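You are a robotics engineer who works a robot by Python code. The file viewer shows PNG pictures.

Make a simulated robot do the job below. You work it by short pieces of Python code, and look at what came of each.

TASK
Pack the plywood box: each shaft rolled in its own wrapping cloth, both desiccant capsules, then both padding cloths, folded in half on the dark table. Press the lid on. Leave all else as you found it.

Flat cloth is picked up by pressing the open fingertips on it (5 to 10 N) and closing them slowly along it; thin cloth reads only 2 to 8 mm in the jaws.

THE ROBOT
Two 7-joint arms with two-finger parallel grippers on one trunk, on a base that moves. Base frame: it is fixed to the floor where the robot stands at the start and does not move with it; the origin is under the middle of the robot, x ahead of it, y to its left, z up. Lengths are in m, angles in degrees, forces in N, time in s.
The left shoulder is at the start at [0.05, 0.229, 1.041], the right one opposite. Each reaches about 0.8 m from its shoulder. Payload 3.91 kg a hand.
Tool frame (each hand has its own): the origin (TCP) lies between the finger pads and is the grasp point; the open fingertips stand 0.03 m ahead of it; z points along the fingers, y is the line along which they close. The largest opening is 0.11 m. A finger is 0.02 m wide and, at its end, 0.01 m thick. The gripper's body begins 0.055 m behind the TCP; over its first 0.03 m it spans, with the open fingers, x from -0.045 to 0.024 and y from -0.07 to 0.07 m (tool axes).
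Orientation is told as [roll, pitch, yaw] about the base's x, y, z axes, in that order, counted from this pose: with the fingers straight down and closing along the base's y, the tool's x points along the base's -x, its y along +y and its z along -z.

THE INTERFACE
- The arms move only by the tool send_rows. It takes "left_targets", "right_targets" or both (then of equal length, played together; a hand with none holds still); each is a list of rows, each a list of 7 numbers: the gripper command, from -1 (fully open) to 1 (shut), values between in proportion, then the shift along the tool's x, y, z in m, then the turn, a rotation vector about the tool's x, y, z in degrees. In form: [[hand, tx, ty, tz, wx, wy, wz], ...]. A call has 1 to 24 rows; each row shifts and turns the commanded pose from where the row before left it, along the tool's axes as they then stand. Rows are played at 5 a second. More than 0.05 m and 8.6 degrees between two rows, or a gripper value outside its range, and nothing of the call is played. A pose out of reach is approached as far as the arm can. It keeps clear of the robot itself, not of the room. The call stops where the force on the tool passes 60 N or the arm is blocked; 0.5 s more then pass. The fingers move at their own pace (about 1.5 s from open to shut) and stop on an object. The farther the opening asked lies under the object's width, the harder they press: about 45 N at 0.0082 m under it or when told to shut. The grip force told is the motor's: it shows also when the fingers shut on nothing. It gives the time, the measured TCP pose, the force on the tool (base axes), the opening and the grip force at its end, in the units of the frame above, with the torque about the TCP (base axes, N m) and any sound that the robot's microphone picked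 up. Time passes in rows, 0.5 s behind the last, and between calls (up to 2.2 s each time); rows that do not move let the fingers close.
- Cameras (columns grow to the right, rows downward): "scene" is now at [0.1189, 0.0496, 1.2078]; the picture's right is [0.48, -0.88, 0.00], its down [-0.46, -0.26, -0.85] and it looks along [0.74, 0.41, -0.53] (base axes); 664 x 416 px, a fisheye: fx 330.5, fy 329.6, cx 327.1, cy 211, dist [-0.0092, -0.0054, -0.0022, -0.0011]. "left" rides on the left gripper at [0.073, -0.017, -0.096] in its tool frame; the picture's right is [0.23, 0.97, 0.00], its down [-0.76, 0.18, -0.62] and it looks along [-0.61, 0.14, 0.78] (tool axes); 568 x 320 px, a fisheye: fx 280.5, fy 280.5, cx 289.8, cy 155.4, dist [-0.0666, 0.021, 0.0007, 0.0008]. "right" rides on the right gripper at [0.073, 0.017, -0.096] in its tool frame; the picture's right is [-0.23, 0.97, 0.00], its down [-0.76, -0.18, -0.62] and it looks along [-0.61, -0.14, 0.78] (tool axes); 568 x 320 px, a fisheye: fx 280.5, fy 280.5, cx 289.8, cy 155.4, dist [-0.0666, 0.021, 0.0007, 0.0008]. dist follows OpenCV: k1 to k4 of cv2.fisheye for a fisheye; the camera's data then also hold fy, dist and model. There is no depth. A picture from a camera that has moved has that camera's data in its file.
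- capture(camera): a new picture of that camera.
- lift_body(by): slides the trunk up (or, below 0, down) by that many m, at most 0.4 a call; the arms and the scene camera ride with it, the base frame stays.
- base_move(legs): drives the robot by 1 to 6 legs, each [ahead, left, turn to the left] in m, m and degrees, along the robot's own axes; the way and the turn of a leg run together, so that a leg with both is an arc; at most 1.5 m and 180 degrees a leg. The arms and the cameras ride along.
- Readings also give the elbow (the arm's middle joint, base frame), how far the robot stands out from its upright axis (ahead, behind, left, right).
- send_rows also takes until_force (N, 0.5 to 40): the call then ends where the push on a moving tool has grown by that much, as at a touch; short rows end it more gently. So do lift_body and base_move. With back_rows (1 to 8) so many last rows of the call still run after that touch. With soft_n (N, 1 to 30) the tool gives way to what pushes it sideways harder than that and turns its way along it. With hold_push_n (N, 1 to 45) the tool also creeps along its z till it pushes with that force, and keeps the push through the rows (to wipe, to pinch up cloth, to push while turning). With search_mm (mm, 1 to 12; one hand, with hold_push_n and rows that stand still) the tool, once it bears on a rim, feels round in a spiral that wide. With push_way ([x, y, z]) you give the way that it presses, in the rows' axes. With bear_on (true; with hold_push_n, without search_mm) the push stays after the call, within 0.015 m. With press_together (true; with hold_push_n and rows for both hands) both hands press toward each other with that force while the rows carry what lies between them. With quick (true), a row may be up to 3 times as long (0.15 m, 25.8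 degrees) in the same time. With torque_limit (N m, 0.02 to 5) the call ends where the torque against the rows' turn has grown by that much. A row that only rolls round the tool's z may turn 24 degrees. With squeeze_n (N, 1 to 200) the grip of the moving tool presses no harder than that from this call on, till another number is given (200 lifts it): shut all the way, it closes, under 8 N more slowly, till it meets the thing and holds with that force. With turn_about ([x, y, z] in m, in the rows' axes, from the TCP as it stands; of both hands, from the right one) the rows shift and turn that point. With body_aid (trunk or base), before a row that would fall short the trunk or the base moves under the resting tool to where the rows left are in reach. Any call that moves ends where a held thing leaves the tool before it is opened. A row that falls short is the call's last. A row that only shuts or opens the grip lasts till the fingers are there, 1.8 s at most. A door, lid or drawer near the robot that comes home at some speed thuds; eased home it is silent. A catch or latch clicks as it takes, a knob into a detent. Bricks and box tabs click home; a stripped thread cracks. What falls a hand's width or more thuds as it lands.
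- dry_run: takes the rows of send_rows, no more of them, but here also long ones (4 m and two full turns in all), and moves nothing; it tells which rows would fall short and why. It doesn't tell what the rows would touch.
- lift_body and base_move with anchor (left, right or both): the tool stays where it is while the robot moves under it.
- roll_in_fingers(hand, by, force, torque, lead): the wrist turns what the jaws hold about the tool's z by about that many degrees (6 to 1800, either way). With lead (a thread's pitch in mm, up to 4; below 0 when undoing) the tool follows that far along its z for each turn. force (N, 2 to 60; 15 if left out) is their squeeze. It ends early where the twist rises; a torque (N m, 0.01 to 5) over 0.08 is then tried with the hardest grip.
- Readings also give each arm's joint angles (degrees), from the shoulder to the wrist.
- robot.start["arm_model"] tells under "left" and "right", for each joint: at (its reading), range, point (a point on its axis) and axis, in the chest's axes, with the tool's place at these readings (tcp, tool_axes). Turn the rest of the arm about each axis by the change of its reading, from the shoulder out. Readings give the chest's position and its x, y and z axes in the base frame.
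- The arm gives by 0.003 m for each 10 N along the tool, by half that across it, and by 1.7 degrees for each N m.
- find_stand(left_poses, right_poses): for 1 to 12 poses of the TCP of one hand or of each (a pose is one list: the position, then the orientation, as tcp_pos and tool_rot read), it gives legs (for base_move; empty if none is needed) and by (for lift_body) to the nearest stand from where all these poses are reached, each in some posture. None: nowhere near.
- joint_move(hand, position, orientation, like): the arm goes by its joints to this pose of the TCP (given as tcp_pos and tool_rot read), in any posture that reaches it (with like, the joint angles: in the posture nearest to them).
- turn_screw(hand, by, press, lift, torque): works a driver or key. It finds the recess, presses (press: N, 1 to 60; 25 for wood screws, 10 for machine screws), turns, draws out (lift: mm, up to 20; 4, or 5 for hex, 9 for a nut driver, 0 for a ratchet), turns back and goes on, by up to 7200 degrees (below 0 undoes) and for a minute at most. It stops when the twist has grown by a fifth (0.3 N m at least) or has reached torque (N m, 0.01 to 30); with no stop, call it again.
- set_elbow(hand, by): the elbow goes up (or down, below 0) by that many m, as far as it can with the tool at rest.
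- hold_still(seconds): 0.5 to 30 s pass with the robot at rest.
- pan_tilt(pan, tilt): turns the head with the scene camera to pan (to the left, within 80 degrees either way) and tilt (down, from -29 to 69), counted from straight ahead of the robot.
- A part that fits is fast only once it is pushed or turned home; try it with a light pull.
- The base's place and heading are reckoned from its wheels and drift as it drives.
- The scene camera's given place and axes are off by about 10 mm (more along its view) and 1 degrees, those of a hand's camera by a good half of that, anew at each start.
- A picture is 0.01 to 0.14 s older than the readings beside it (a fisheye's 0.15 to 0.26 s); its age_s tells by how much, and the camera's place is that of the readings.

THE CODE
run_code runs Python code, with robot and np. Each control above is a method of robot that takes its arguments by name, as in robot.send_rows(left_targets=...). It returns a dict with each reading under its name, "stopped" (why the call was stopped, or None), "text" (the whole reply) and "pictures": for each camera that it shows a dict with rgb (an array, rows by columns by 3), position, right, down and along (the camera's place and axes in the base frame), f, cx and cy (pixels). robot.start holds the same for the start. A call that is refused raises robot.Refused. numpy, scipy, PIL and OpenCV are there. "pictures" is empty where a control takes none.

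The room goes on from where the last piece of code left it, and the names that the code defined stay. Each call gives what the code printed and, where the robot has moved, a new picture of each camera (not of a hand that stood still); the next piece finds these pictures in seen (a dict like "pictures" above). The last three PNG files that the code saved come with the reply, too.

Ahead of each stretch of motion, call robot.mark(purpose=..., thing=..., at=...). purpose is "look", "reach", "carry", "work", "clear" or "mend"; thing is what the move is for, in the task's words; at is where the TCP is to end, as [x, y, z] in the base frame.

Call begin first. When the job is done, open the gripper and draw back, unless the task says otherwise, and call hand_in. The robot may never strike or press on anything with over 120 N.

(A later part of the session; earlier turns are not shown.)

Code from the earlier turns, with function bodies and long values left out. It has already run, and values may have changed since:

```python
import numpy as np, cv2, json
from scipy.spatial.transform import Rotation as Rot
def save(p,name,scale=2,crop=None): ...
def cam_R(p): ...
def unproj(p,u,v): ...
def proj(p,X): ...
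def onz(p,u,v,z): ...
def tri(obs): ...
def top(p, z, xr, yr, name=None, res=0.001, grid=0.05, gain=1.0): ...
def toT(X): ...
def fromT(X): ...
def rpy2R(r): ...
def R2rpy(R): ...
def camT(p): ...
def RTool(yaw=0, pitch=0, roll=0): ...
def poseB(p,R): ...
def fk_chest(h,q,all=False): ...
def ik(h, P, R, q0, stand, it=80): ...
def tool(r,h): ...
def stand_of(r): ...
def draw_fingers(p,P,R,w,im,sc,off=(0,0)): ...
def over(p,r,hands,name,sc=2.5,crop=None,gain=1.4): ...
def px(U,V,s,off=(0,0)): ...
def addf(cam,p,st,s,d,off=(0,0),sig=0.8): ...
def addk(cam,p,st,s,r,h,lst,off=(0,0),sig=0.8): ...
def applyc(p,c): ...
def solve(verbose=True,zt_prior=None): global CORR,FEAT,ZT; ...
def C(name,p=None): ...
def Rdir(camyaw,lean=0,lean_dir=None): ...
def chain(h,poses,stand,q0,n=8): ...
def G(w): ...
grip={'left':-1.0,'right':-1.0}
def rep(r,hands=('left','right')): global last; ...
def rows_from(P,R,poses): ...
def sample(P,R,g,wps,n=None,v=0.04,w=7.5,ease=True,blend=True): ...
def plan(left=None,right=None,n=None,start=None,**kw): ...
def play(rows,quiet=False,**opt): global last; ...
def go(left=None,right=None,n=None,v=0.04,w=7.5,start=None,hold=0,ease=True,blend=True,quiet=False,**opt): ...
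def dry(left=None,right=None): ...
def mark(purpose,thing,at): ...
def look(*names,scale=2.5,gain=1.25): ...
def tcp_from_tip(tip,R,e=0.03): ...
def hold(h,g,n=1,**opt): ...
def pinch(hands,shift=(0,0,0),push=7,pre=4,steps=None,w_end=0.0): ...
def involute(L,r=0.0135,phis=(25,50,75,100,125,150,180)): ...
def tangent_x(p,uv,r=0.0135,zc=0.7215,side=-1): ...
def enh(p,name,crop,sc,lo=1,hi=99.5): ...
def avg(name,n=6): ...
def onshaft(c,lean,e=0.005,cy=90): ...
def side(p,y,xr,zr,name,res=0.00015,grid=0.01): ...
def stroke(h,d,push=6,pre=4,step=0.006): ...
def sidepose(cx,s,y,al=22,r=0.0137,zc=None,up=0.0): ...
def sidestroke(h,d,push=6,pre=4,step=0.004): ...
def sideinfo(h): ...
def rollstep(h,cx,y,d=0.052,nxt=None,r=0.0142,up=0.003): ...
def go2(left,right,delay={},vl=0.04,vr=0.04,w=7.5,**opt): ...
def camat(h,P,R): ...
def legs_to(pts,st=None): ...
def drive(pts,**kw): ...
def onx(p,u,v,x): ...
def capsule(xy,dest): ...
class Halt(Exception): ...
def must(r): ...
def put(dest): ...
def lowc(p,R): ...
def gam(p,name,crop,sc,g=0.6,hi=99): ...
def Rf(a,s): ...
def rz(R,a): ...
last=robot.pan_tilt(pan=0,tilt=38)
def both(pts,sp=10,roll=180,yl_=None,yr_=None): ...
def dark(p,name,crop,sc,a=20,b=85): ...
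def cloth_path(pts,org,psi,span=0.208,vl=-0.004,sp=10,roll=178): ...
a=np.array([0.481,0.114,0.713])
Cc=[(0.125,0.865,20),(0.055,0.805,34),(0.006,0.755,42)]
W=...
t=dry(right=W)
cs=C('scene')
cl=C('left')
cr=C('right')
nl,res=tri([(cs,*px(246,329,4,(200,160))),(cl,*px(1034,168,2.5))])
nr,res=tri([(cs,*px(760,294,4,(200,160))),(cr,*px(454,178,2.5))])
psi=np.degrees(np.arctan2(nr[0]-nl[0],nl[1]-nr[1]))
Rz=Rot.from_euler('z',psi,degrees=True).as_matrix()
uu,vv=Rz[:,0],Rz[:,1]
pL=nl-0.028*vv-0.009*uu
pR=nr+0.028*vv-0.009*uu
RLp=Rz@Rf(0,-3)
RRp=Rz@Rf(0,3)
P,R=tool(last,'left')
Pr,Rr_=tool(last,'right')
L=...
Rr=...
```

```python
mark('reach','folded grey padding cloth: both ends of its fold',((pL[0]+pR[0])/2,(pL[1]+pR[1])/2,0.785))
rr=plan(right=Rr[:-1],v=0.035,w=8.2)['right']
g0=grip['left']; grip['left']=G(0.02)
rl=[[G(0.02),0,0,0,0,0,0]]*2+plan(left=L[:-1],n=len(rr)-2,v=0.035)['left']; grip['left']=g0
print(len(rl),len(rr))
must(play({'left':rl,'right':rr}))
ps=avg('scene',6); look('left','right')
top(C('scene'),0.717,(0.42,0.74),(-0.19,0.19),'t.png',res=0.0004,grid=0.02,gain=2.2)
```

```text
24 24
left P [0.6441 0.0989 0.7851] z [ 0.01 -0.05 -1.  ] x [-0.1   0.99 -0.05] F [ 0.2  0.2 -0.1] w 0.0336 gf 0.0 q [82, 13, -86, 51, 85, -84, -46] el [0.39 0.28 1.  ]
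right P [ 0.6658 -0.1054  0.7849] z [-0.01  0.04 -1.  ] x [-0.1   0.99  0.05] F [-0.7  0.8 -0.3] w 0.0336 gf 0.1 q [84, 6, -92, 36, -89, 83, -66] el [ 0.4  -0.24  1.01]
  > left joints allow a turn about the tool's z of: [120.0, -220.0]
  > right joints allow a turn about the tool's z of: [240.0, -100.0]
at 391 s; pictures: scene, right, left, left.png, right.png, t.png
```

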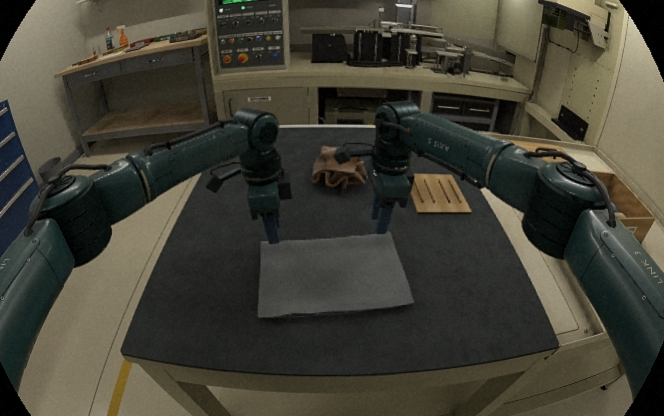

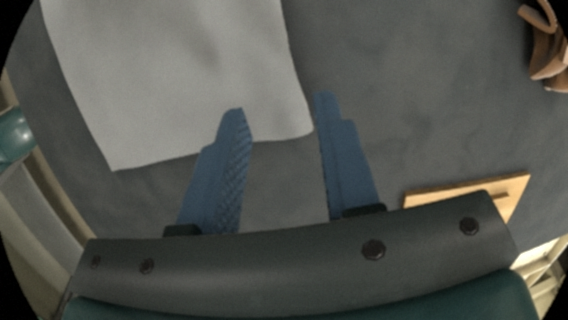

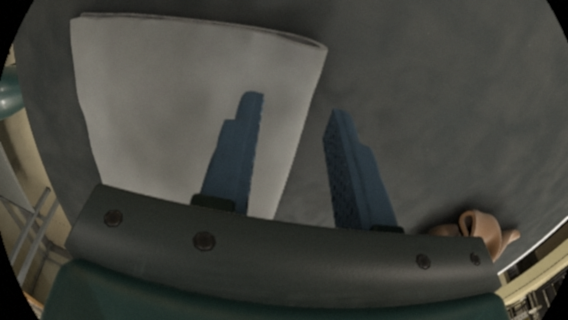

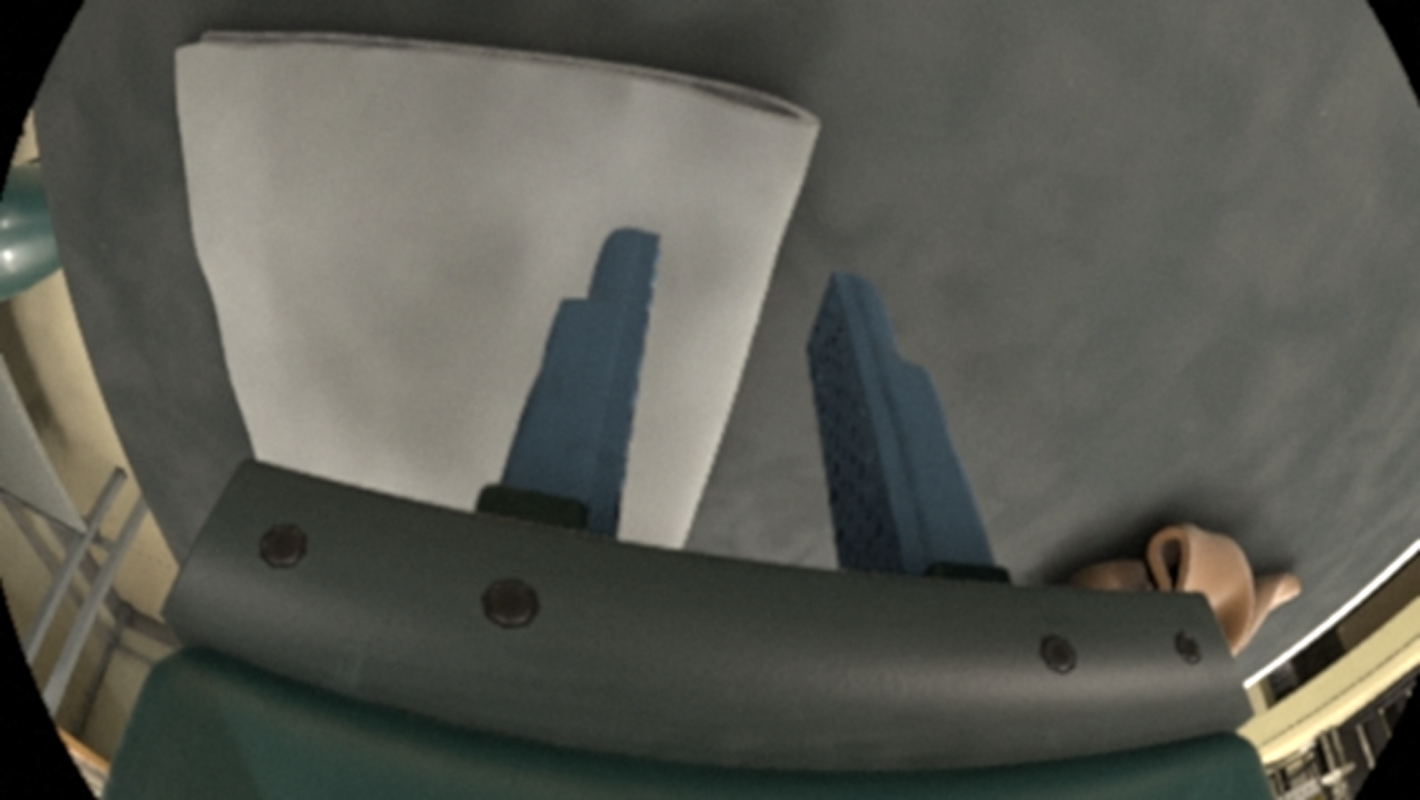

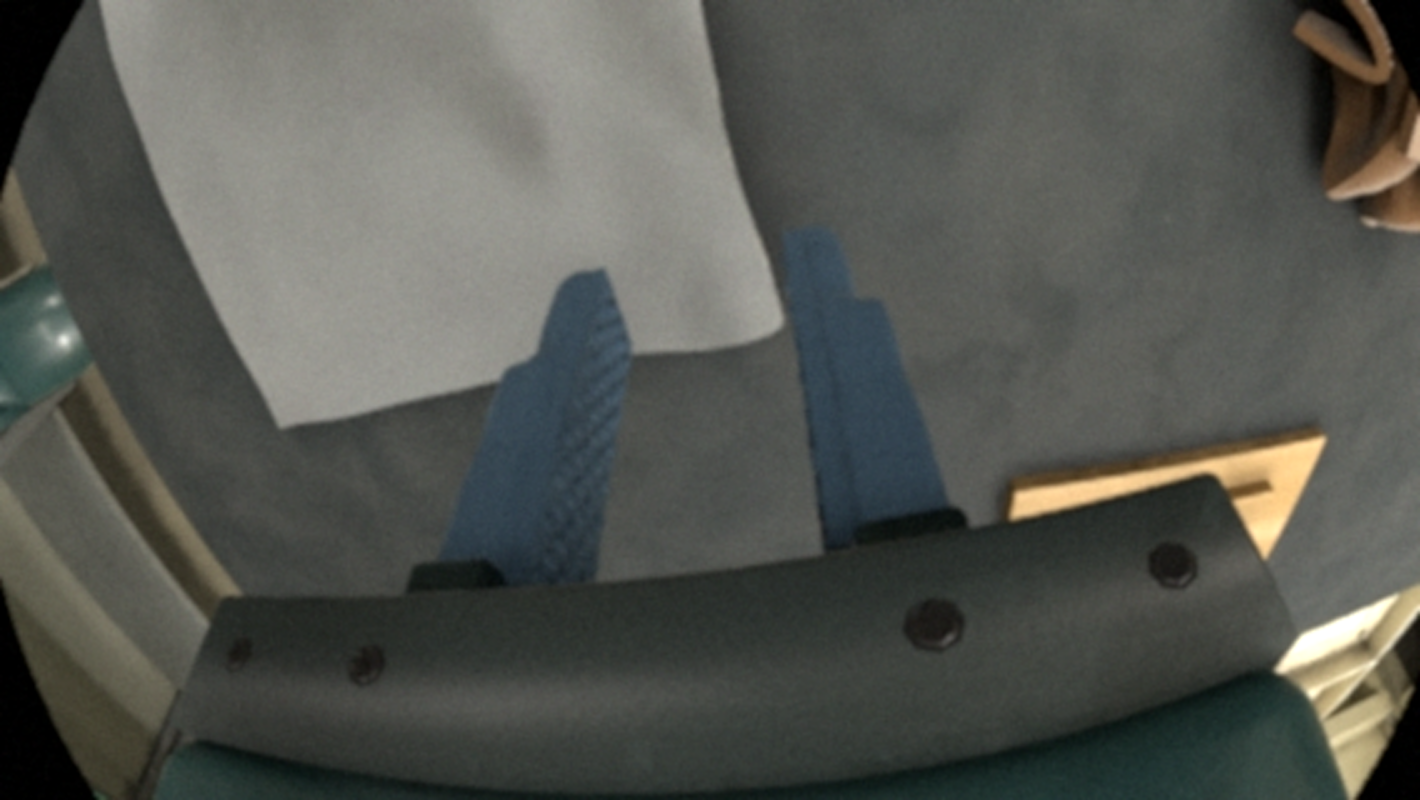

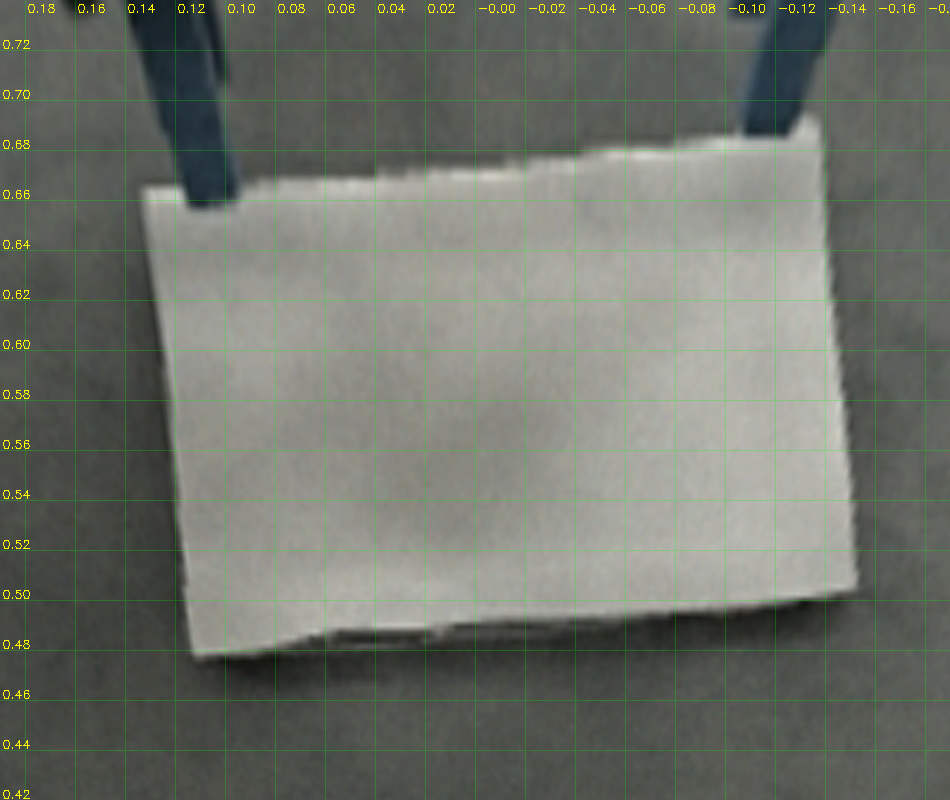

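```python
cs=C('scene'); cl=C('left'); cr=C('right')
for h,c,pts,z in (('left',cl,[(819,125),(790,215),(762,300)],0.722),('right',cr,[(783,322),(755,225),(725,120)],0.718)):
    P,R=tool(last,h)
    for U,V in pts:
        p=onz(c,*px(U,V,2.5),z); print(h,p.round(4),'rel u,v',((p-P)@uu).round(4),((p-P)@vv).round(4))
```

```text
left [0.6534 0.1271 0.722 ] rel u,v 0.0121 0.0271
left [0.6557 0.1025 0.722 ] rel u,v 0.0119 0.0024
left [0.6581 0.0765 0.722 ] rel u,v 0.0116 -0.0237
right [ 0.6816 -0.1358  0.718 ] rel u,v 0.0126 -0.0318
right [ 0.6768 -0.1067  0.718 ] rel u,v 0.0108 -0.0024
right [ 0.6726 -0.0786  0.718 ] rel u,v 0.0094 0.026
at 391 s; pictures: none, as the robot has not moved
```

```python
P,R=tool(last,'left'); Pr,Rr_=tool(last,'right')
mark('reach','folded grey padding cloth: both ends of its fold',(0.655,0.0,0.748))
must(go(left=[([P[0],P[1],0.7525],RLp,None)],right=[([Pr[0],Pr[1],0.748],RRp,None)],v=0.015,quiet=True))
mark('work','folded grey padding cloth: pinch its fold',(0.64,0.0,0.745))
must(pinch(['left','right'],shift=-0.0165*uu,push=7,pre=5))
look('scene','left','right')
```

```text
left P [0.6312 0.0959 0.747 ] z [ 0.02 -0.05 -1.  ] x [-0.1   0.99 -0.05] F [ 6.2 -0.5  7.1] w 0.006 gf 10.4 q [78, 14, -87, 55, 82, -81, -44] el [0.39 0.28 0.98]
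right P [ 0.6521 -0.1068  0.7429] z [ 0.01  0.05 -1.  ] x [-0.1   0.99  0.05] F [5.4 0.7 6.1] w 0.0067 gf 11.0 q [81, 10, -93, 43, -90, 78, -63] el [ 0.39 -0.26  0.99]
  > left joints allow a turn about the tool's z of: [120.0, -220.0]
  > right joints allow a turn about the tool's z of: [230.0, -110.0]
at 396 s; pictures: scene, right, left, scene.png, left.png, right.png
```

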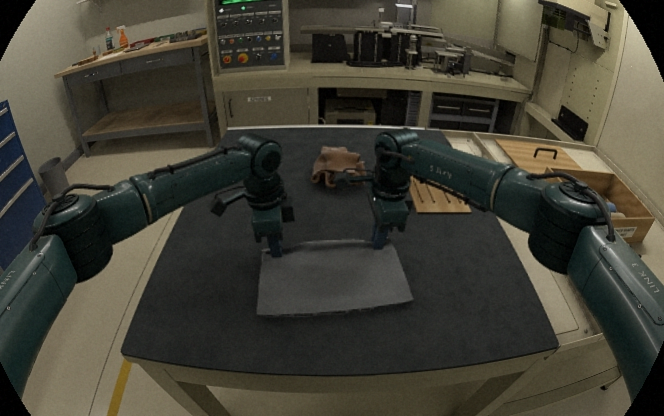

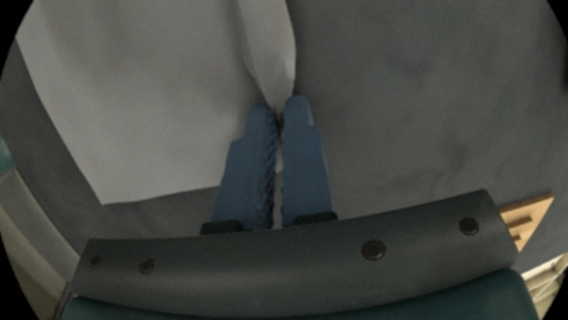

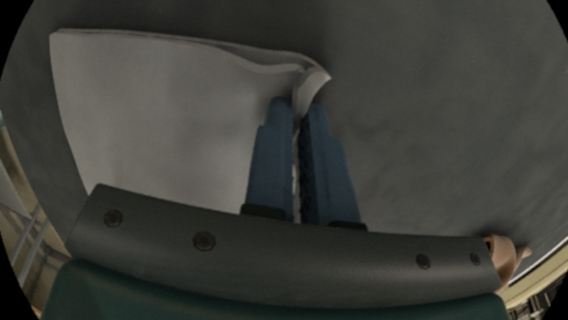

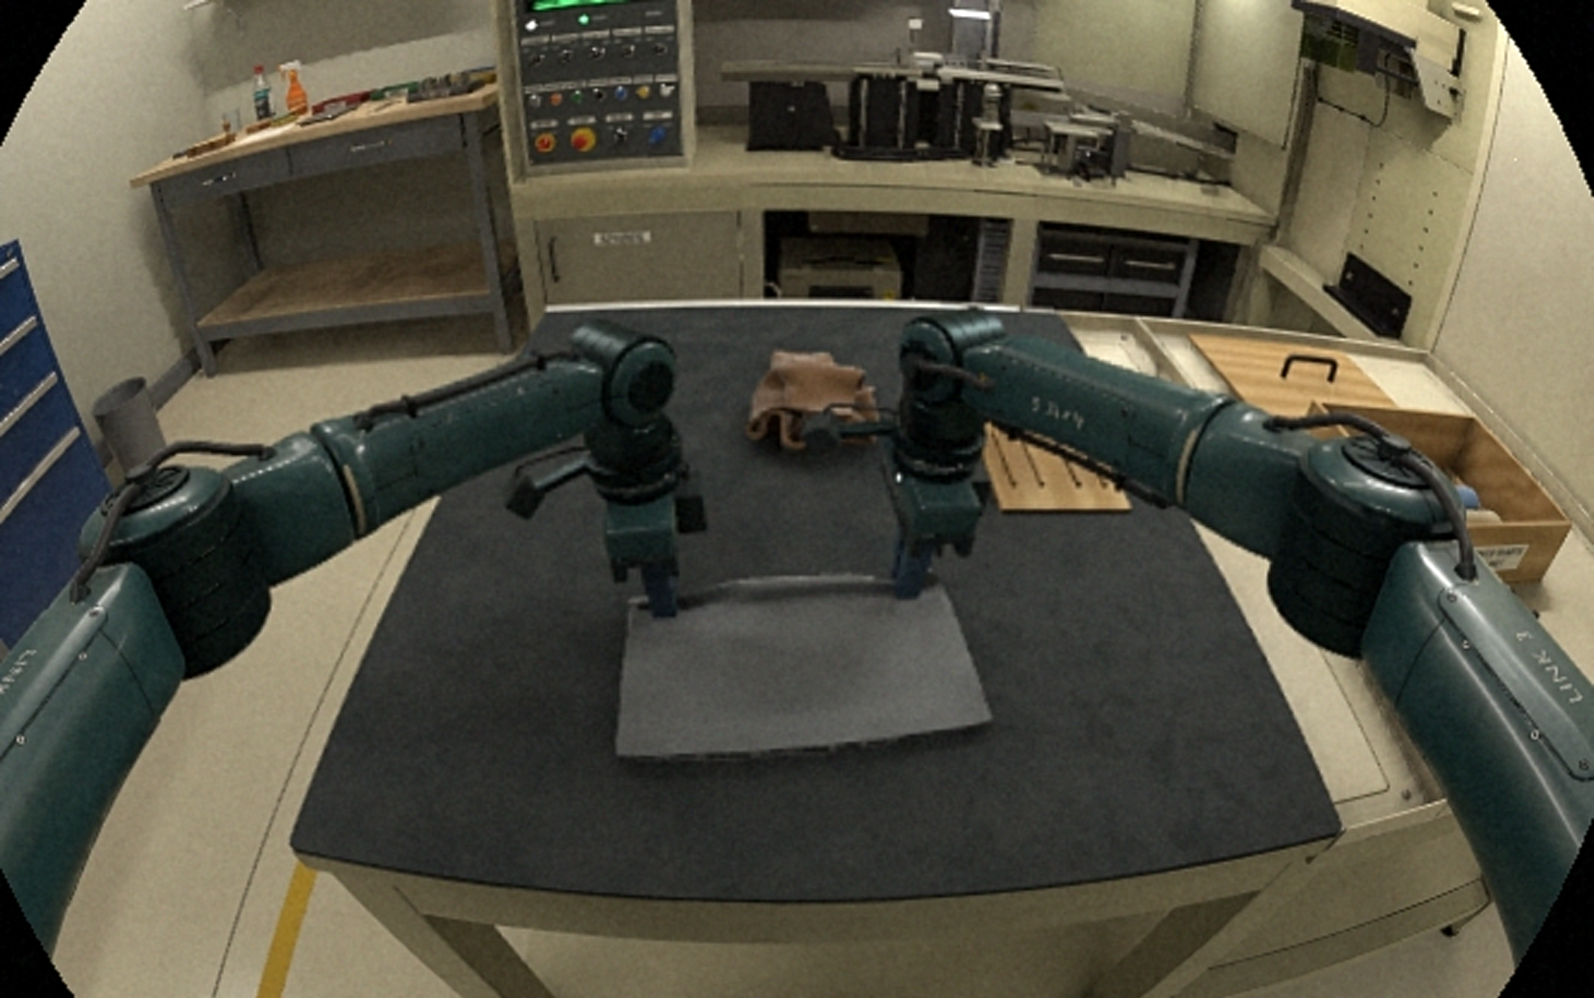

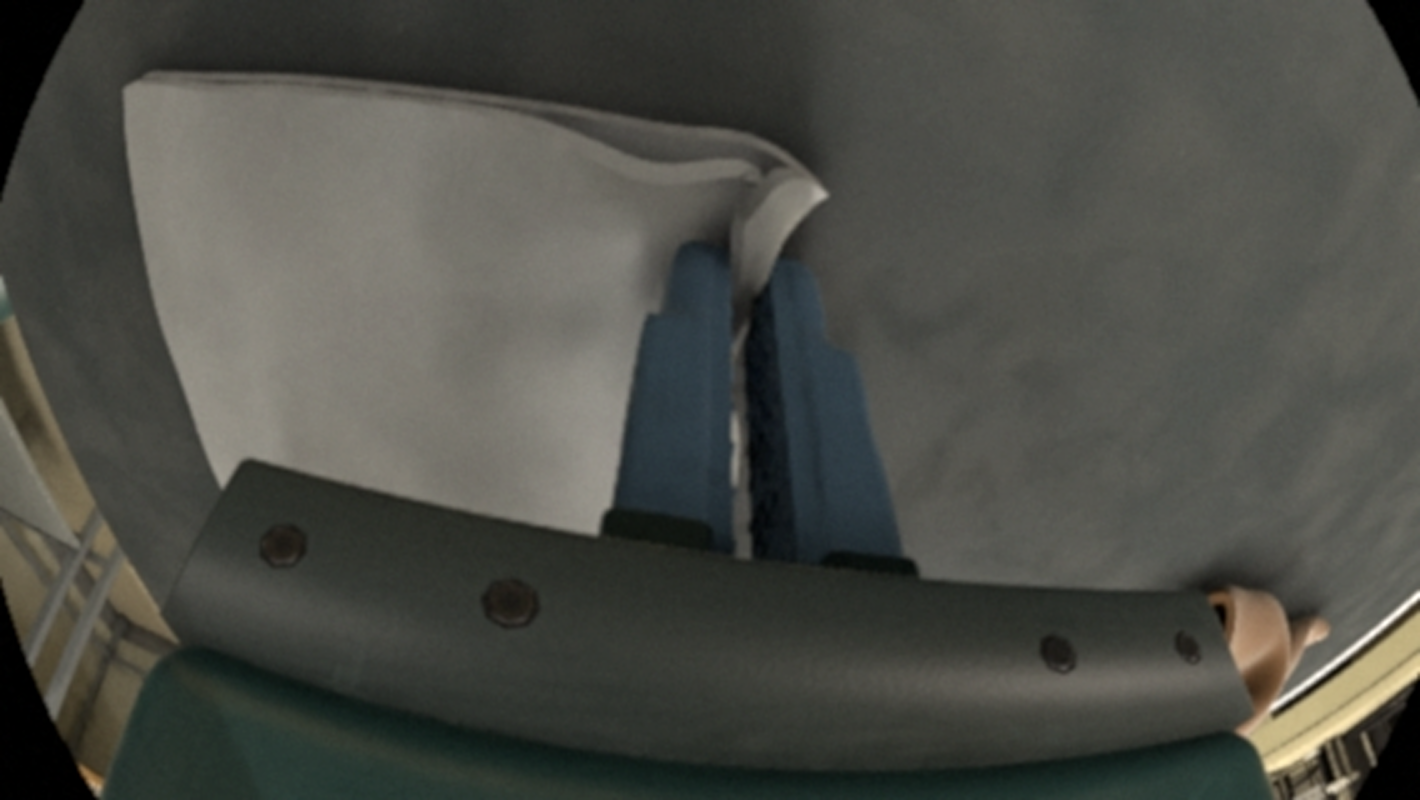

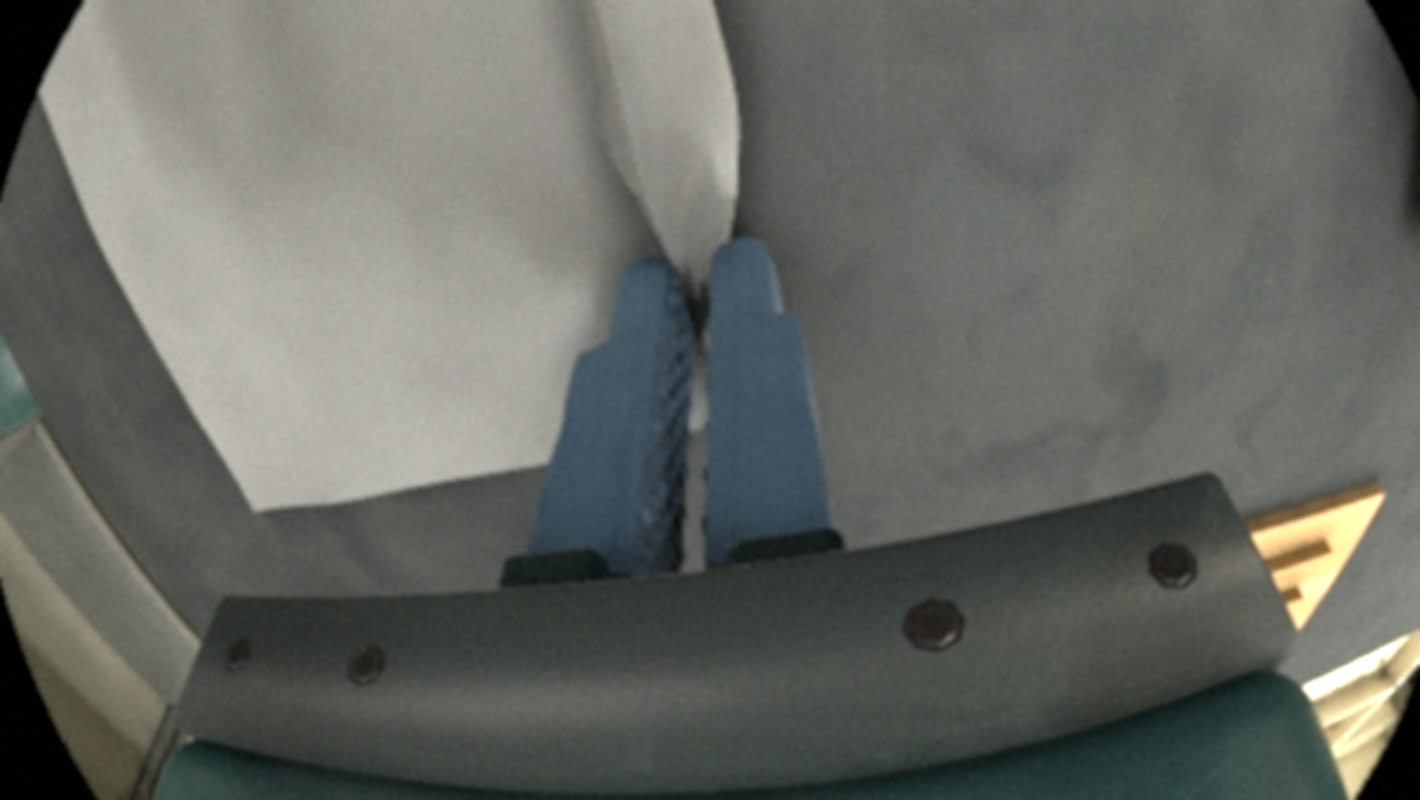

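```python
P,R=tool(last,'left'); Pr,Rr_=tool(last,'right')
span=np.linalg.norm((P-Pr)[:2]); print(span)
mark('carry','folded grey padding cloth',(0.56,0.0,0.99))
must(go(left=[(P+[-0.002,0,0.006],RLp,1.0)],right=[(Pr+[-0.002,0,0.006],RRp,1.0)],n=2,hold=1))
yl,yr=0.10,0.10-span+0.002
L=[(P+[-0.025,0,0.075],Rz@Rf(6,-3),None),((0.56,yl,0.90),Rf(20,-3),None),((0.55,yl,0.99),Rf(38,-3),None)]
Rr=[(Pr+[-0.03,0,0.079],Rz@Rf(6,3),None),((0.565,yr,0.90),Rf(20,3),None),((0.55,yr,0.99),Rf(38,3),None)]
if min(last['left']['grip_force'] if 'left' in last and isinstance(last['left'],dict) and 'grip_force' in last['left'] else 99,99)>20 and 'every row' in dry(left=L,right=Rr):
    must(go(left=L,right=Rr,v=0.03))
    ps=avg('scene',6); look('left','right')
    dark(ps,'s.png',(200,100,470,330),4,20,100)
```

```text
0.2037546809278255
left P [0.6267 0.096  0.7493] z [-0.01 -0.05 -1.  ] x [-0.1   0.99 -0.05] F [ 2.1 -1.9  1.8] w 0.0043 gf 45.3 q [78, 15, -86, 55, 83, -82, -43] el [0.39 0.29 0.97]
right P [ 0.6482 -0.1071  0.745 ] z [-0.01  0.05 -1.  ] x [-0.1   0.99  0.05] F [1.  0.6 1.4] w 0.006 gf 7.6 q [81, 10, -93, 44, -90, 79, -62] el [ 0.39 -0.26  0.99]
  > left joints allow a turn about the tool's z of: [120.0, -220.0]
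  > right joints allow a turn about the tool's z of: [230.0, -110.0]
DRY: every row is in reach
left P [0.5494 0.1002 0.9901] z [ 0.61 -0.05 -0.79] x [ 0.03  1.   -0.04] F [ 0.1 -0.8 -0.4] w 0.0043 gf 45.1 q [99, 36, -81, 112, 66, -88, -16] el [0.35 0.39 1.08]
right P [ 0.5501 -0.1038  0.9899] z [ 0.61  0.06 -0.79] x [-0.04  1.    0.05] F [-0.3  0.9 -0.7] w 0.0055 gf 5.6 q [104, 36, -87, 111, -110, 83, -16] el [ 0.34 -0.4   1.1 ]
  > left joints allow a turn about the tool's z of: [160.0, -210.0]
  > right joints allow a turn about the tool's z of: [210.0, -160.0]
at 401 s; pictures: scene, right, left, left.png, right.png, s.png
```

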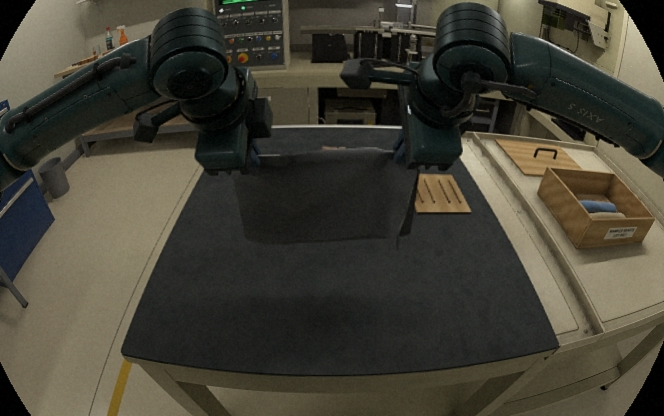

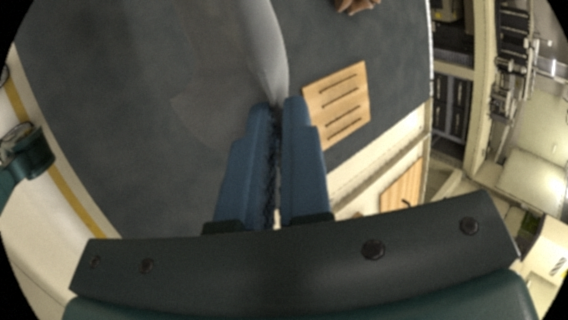

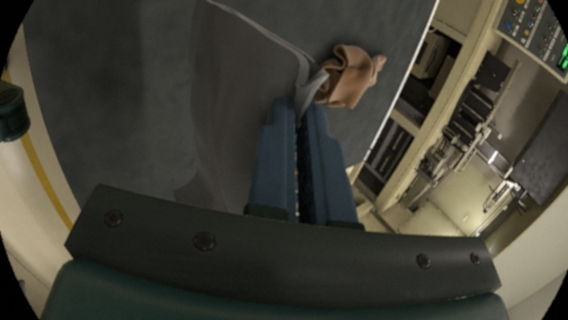

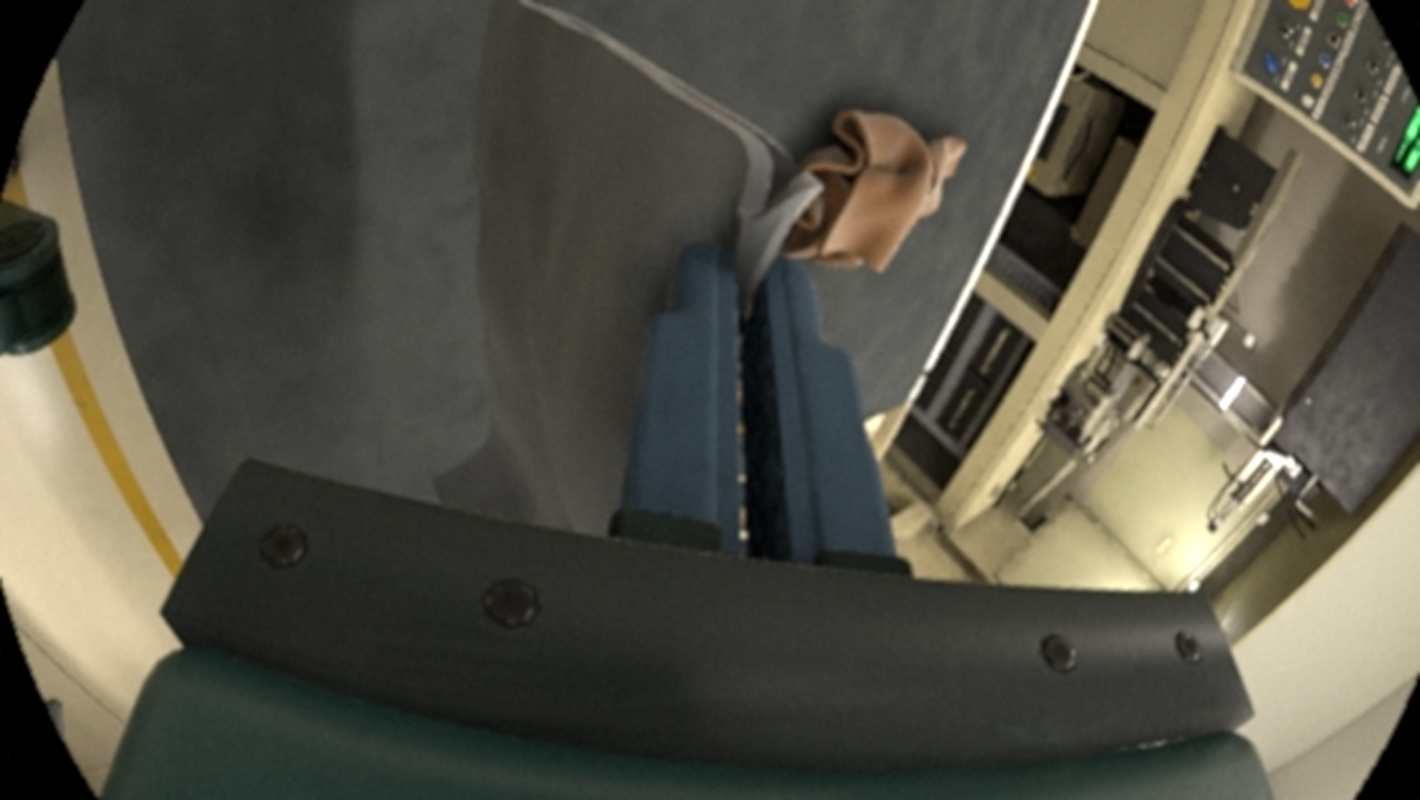

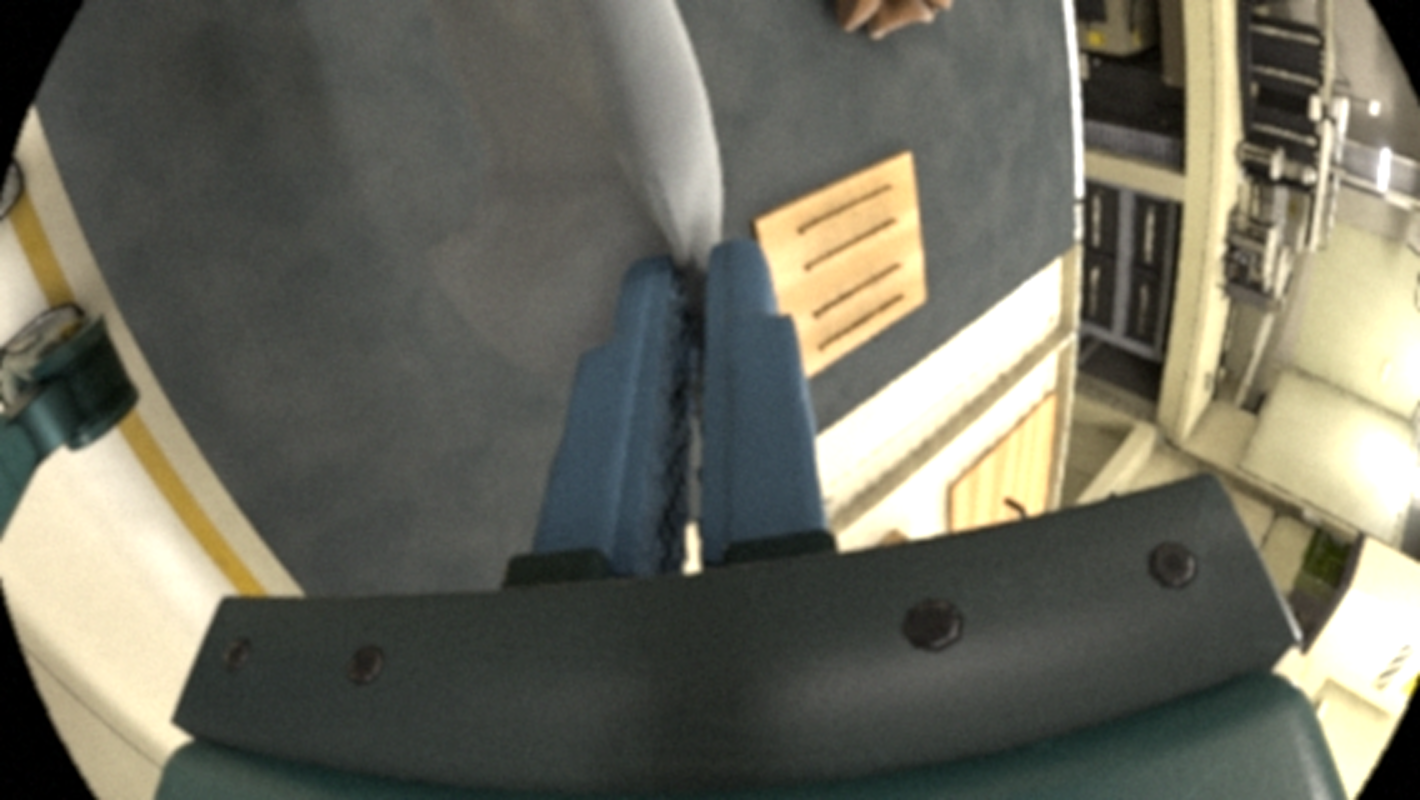

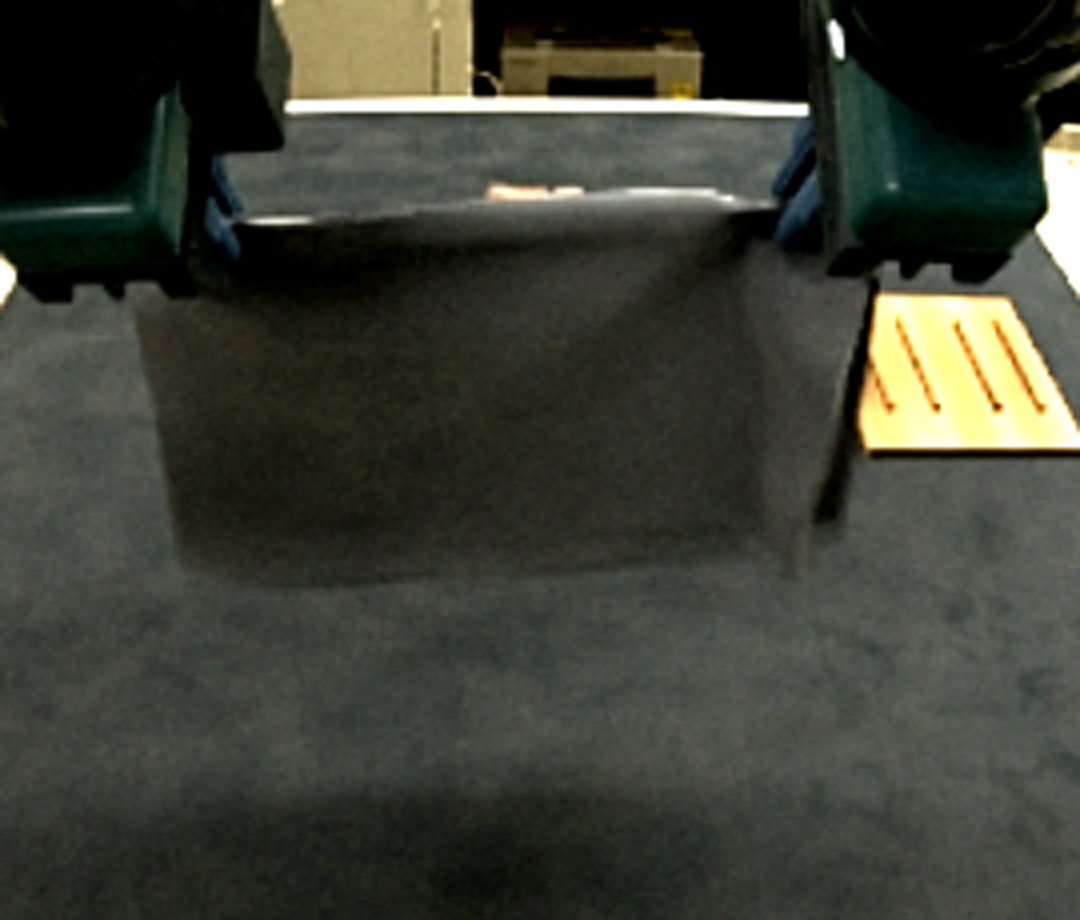

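```python
print(last['text'][:1500]); print(grip)
r=hold('right',1.0,1)
```

```text
clock: 399.3
left_tcp_pos: [0.3925, 1.2633, 0.9901]
left_tool_rot: [37.8, -2.2, -79.8]
left_wrist_force: [0.3, -0.8, -0.4]
left_torque: [-0.02, 0.11, 0.03]
left_gripper_width: 0.0043
left_gripper_force: 45.1
left_joint angles: [98.8, 35.8, -80.8, 111.6, 66.1, -88.2, -16.2]
left_elbow: [0.138, 1.508, 1.0811]
right_tcp_pos: [0.4356, 1.0639, 0.9899]
right_tool_rot: [37.6, 2.7, -75.7]
right_wrist_force: [-0.5, 0.8, -0.7]
right_torque: [-0.05, -0.06, -0.02]
right_gripper_width: 0.0055
right_gripper_force: 5.6
right_joint angles: [104.4, 36.5, -87.4, 111.2, -110.5, 82.7, -15.5]
right_elbow: [0.292, 0.732, 1.103]
left joints allow a turn about the tool's z of: [160.0, -210.0]
right joints allow a turn about the tool's z of: [210.0, -160.0]
trunk travel left (down, up): [-0.258, 0.245]
robot x, y, heading: [-0.0827, 1.0614, 11.8]
stands out: [0.54, 0.3, 0.46, 0.46]
chest position: [-0.0848, 1.0596, 1.0377]
chest axes: [[0.9792, 0.2031, 0.0], [-0.2031, 0.9792, 0.0001], [0.0001, -0.0001, 1.0]]
head pan, tilt: [0.0, 38.0]
{'left': 1.0, 'right': 1.0}
right P [ 0.5503 -0.1038  0.9896] z [ 0.61  0.06 -0.79] x [-0.04  1.    0.05] F [-0.3  0.9 -0.6] w 0.0055 gf 5.6 q [104, 36, -88, 111, -110, 83, -16] el [ 0.34 -0.4   1.1 ]
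  > right joints allow a turn about the tool's z of: [210.0, -160.0]
at 403 s; pictures: scene
```

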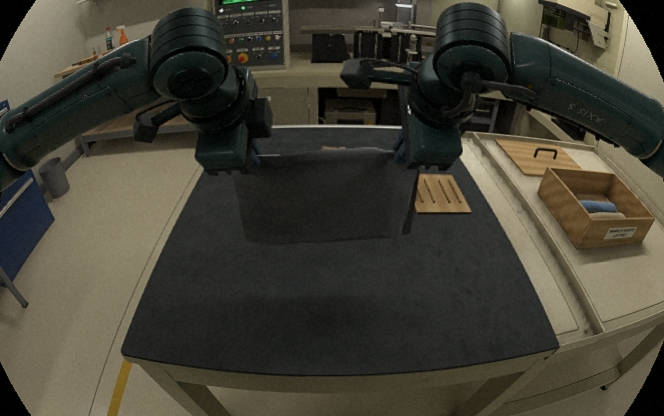

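```python
span=0.2015
def pair(pts,yc,psi=0,sp=3,span_=None):
    s=span if span_ is None else span_
    Rz=Rot.from_euler('z',psi,degrees=True).as_matrix()
    L=[(np.array([x,yc,z])+Rz@[0,s/2,0],Rz@Rf(a,-sp),None) for x,z,a in pts]
    Rr=[(np.array([x,yc,z])-Rz@[0,s/2,0],Rz@Rf(a,sp),None) for x,z,a in pts]
    return L,Rr
PL=[(0.78,1.0,72),(0.825,0.99,74),(0.825,0.905,72),(0.76,0.875,55),(0.705,0.825,40),(0.688,0.782,28)]
L,Rr=pair(PL,-0.073); t=dry(left=L,right=Rr)
if 'every row' in t:
    mark('carry','folded grey padding cloth',(0.78,-0.823,1.0))
    must(go(left=L[:1],right=Rr[:1],v=0.03))
    print(last['stands out'])
```

```text
DRY: every row is in reach
left P [0.7792 0.0274 1.0005] z [ 0.95 -0.05 -0.31] x [ 0.05  1.   -0.01] F [ 0.1 -0.6 -0.2] w 0.0041 gf 44.9 q [91, 10, -88, 62, 25, -52, -17] el [0.4  0.26 1.05]
right P [ 0.78   -0.1737  1.0009] z [ 0.95  0.05 -0.3 ] x [-0.05  1.    0.02] F [-0.7  0.4 -0.5] w 0.0055 gf 5.0 q [93, 31, -92, 74, -150, 43, -20] el [ 0.36 -0.37  1.05]
  > left joints allow a turn about the tool's z of: [190.0, -240.0]
  > right joints allow a turn about the tool's z of: [220.0, -200.0]
[0.77, 0.3, 0.33, 0.44]
at 405 s; pictures: scene, right, left
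```

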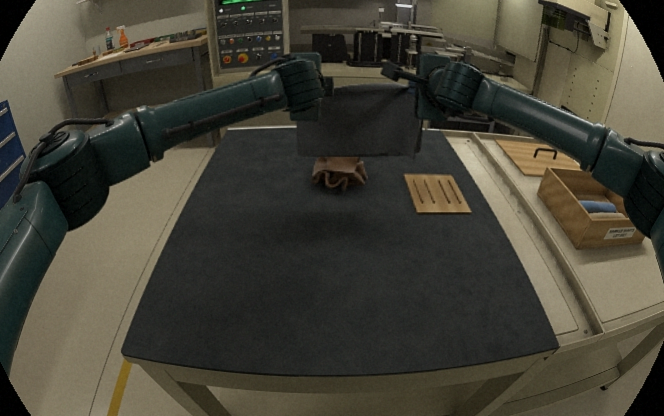

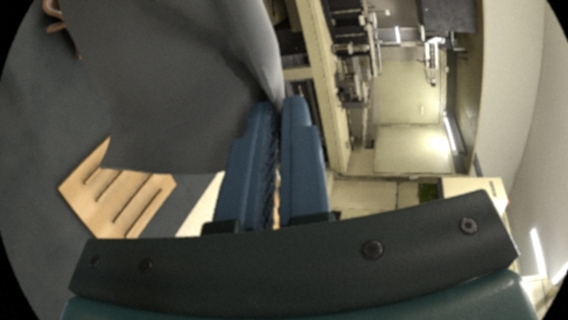

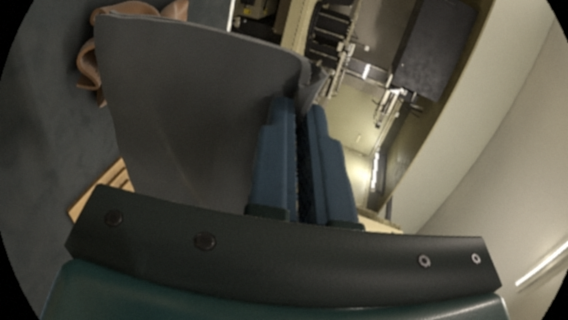

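```python
r=hold('right',1.0,1,squeeze_n=35)
```

```text
right P [ 0.7797 -0.1744  1.0012] z [ 0.95  0.05 -0.31] x [-0.05  1.    0.02] F [-0.7  0.2 -0.3] w 0.0038 gf 41.0 q [94, 31, -92, 74, -150, 43, -20] el [ 0.36 -0.37  1.05]
  > right joints allow a turn about the tool's z of: [220.0, -200.0]
at 408 s; pictures: scene
```

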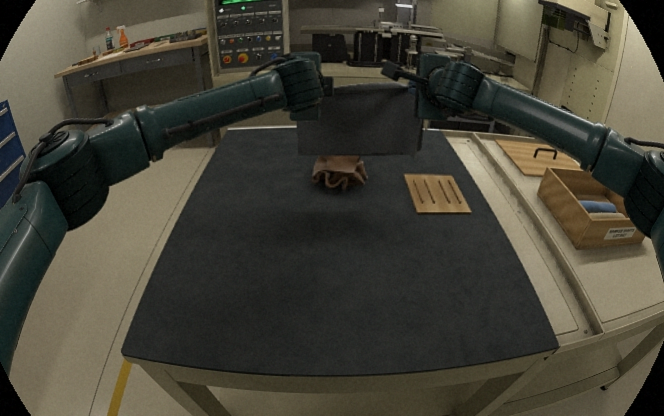

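```python
mark('carry','folded grey padding cloth',(0.78,-0.823,1.0))
last=drive([(-0.05,-0.08,0),(-0.05,-0.70,0),(0.036,-0.75,0)])
must(last)
ps=avg('scene',4); look('scene','left','right')
```

```text
left P [ 0.7702 -0.7209  1.0008] z [ 0.95 -0.05 -0.31] x [ 0.05  1.   -0.01] F [-0.1 -0.8 -0.4] w 0.0041 gf 44.9 q [92, 10, -88, 62, 25, -52, -17] el [ 0.39 -0.49  1.05]
right P [ 0.7712 -0.9223  1.0008] z [ 0.95  0.05 -0.3 ] x [-0.05  1.    0.02] F [-0.7 -0.1 -0.5] w 0.0038 gf 41.0 q [93, 31, -92, 74, -150, 43, -20] el [ 0.36 -1.12  1.05]
stand [ 0.031 -0.751  0.2    1.039] [0.77, 0.3, 0.33, 0.44]
at 418 s; pictures: scene, right, left, scene.png, left.png, right.png
```

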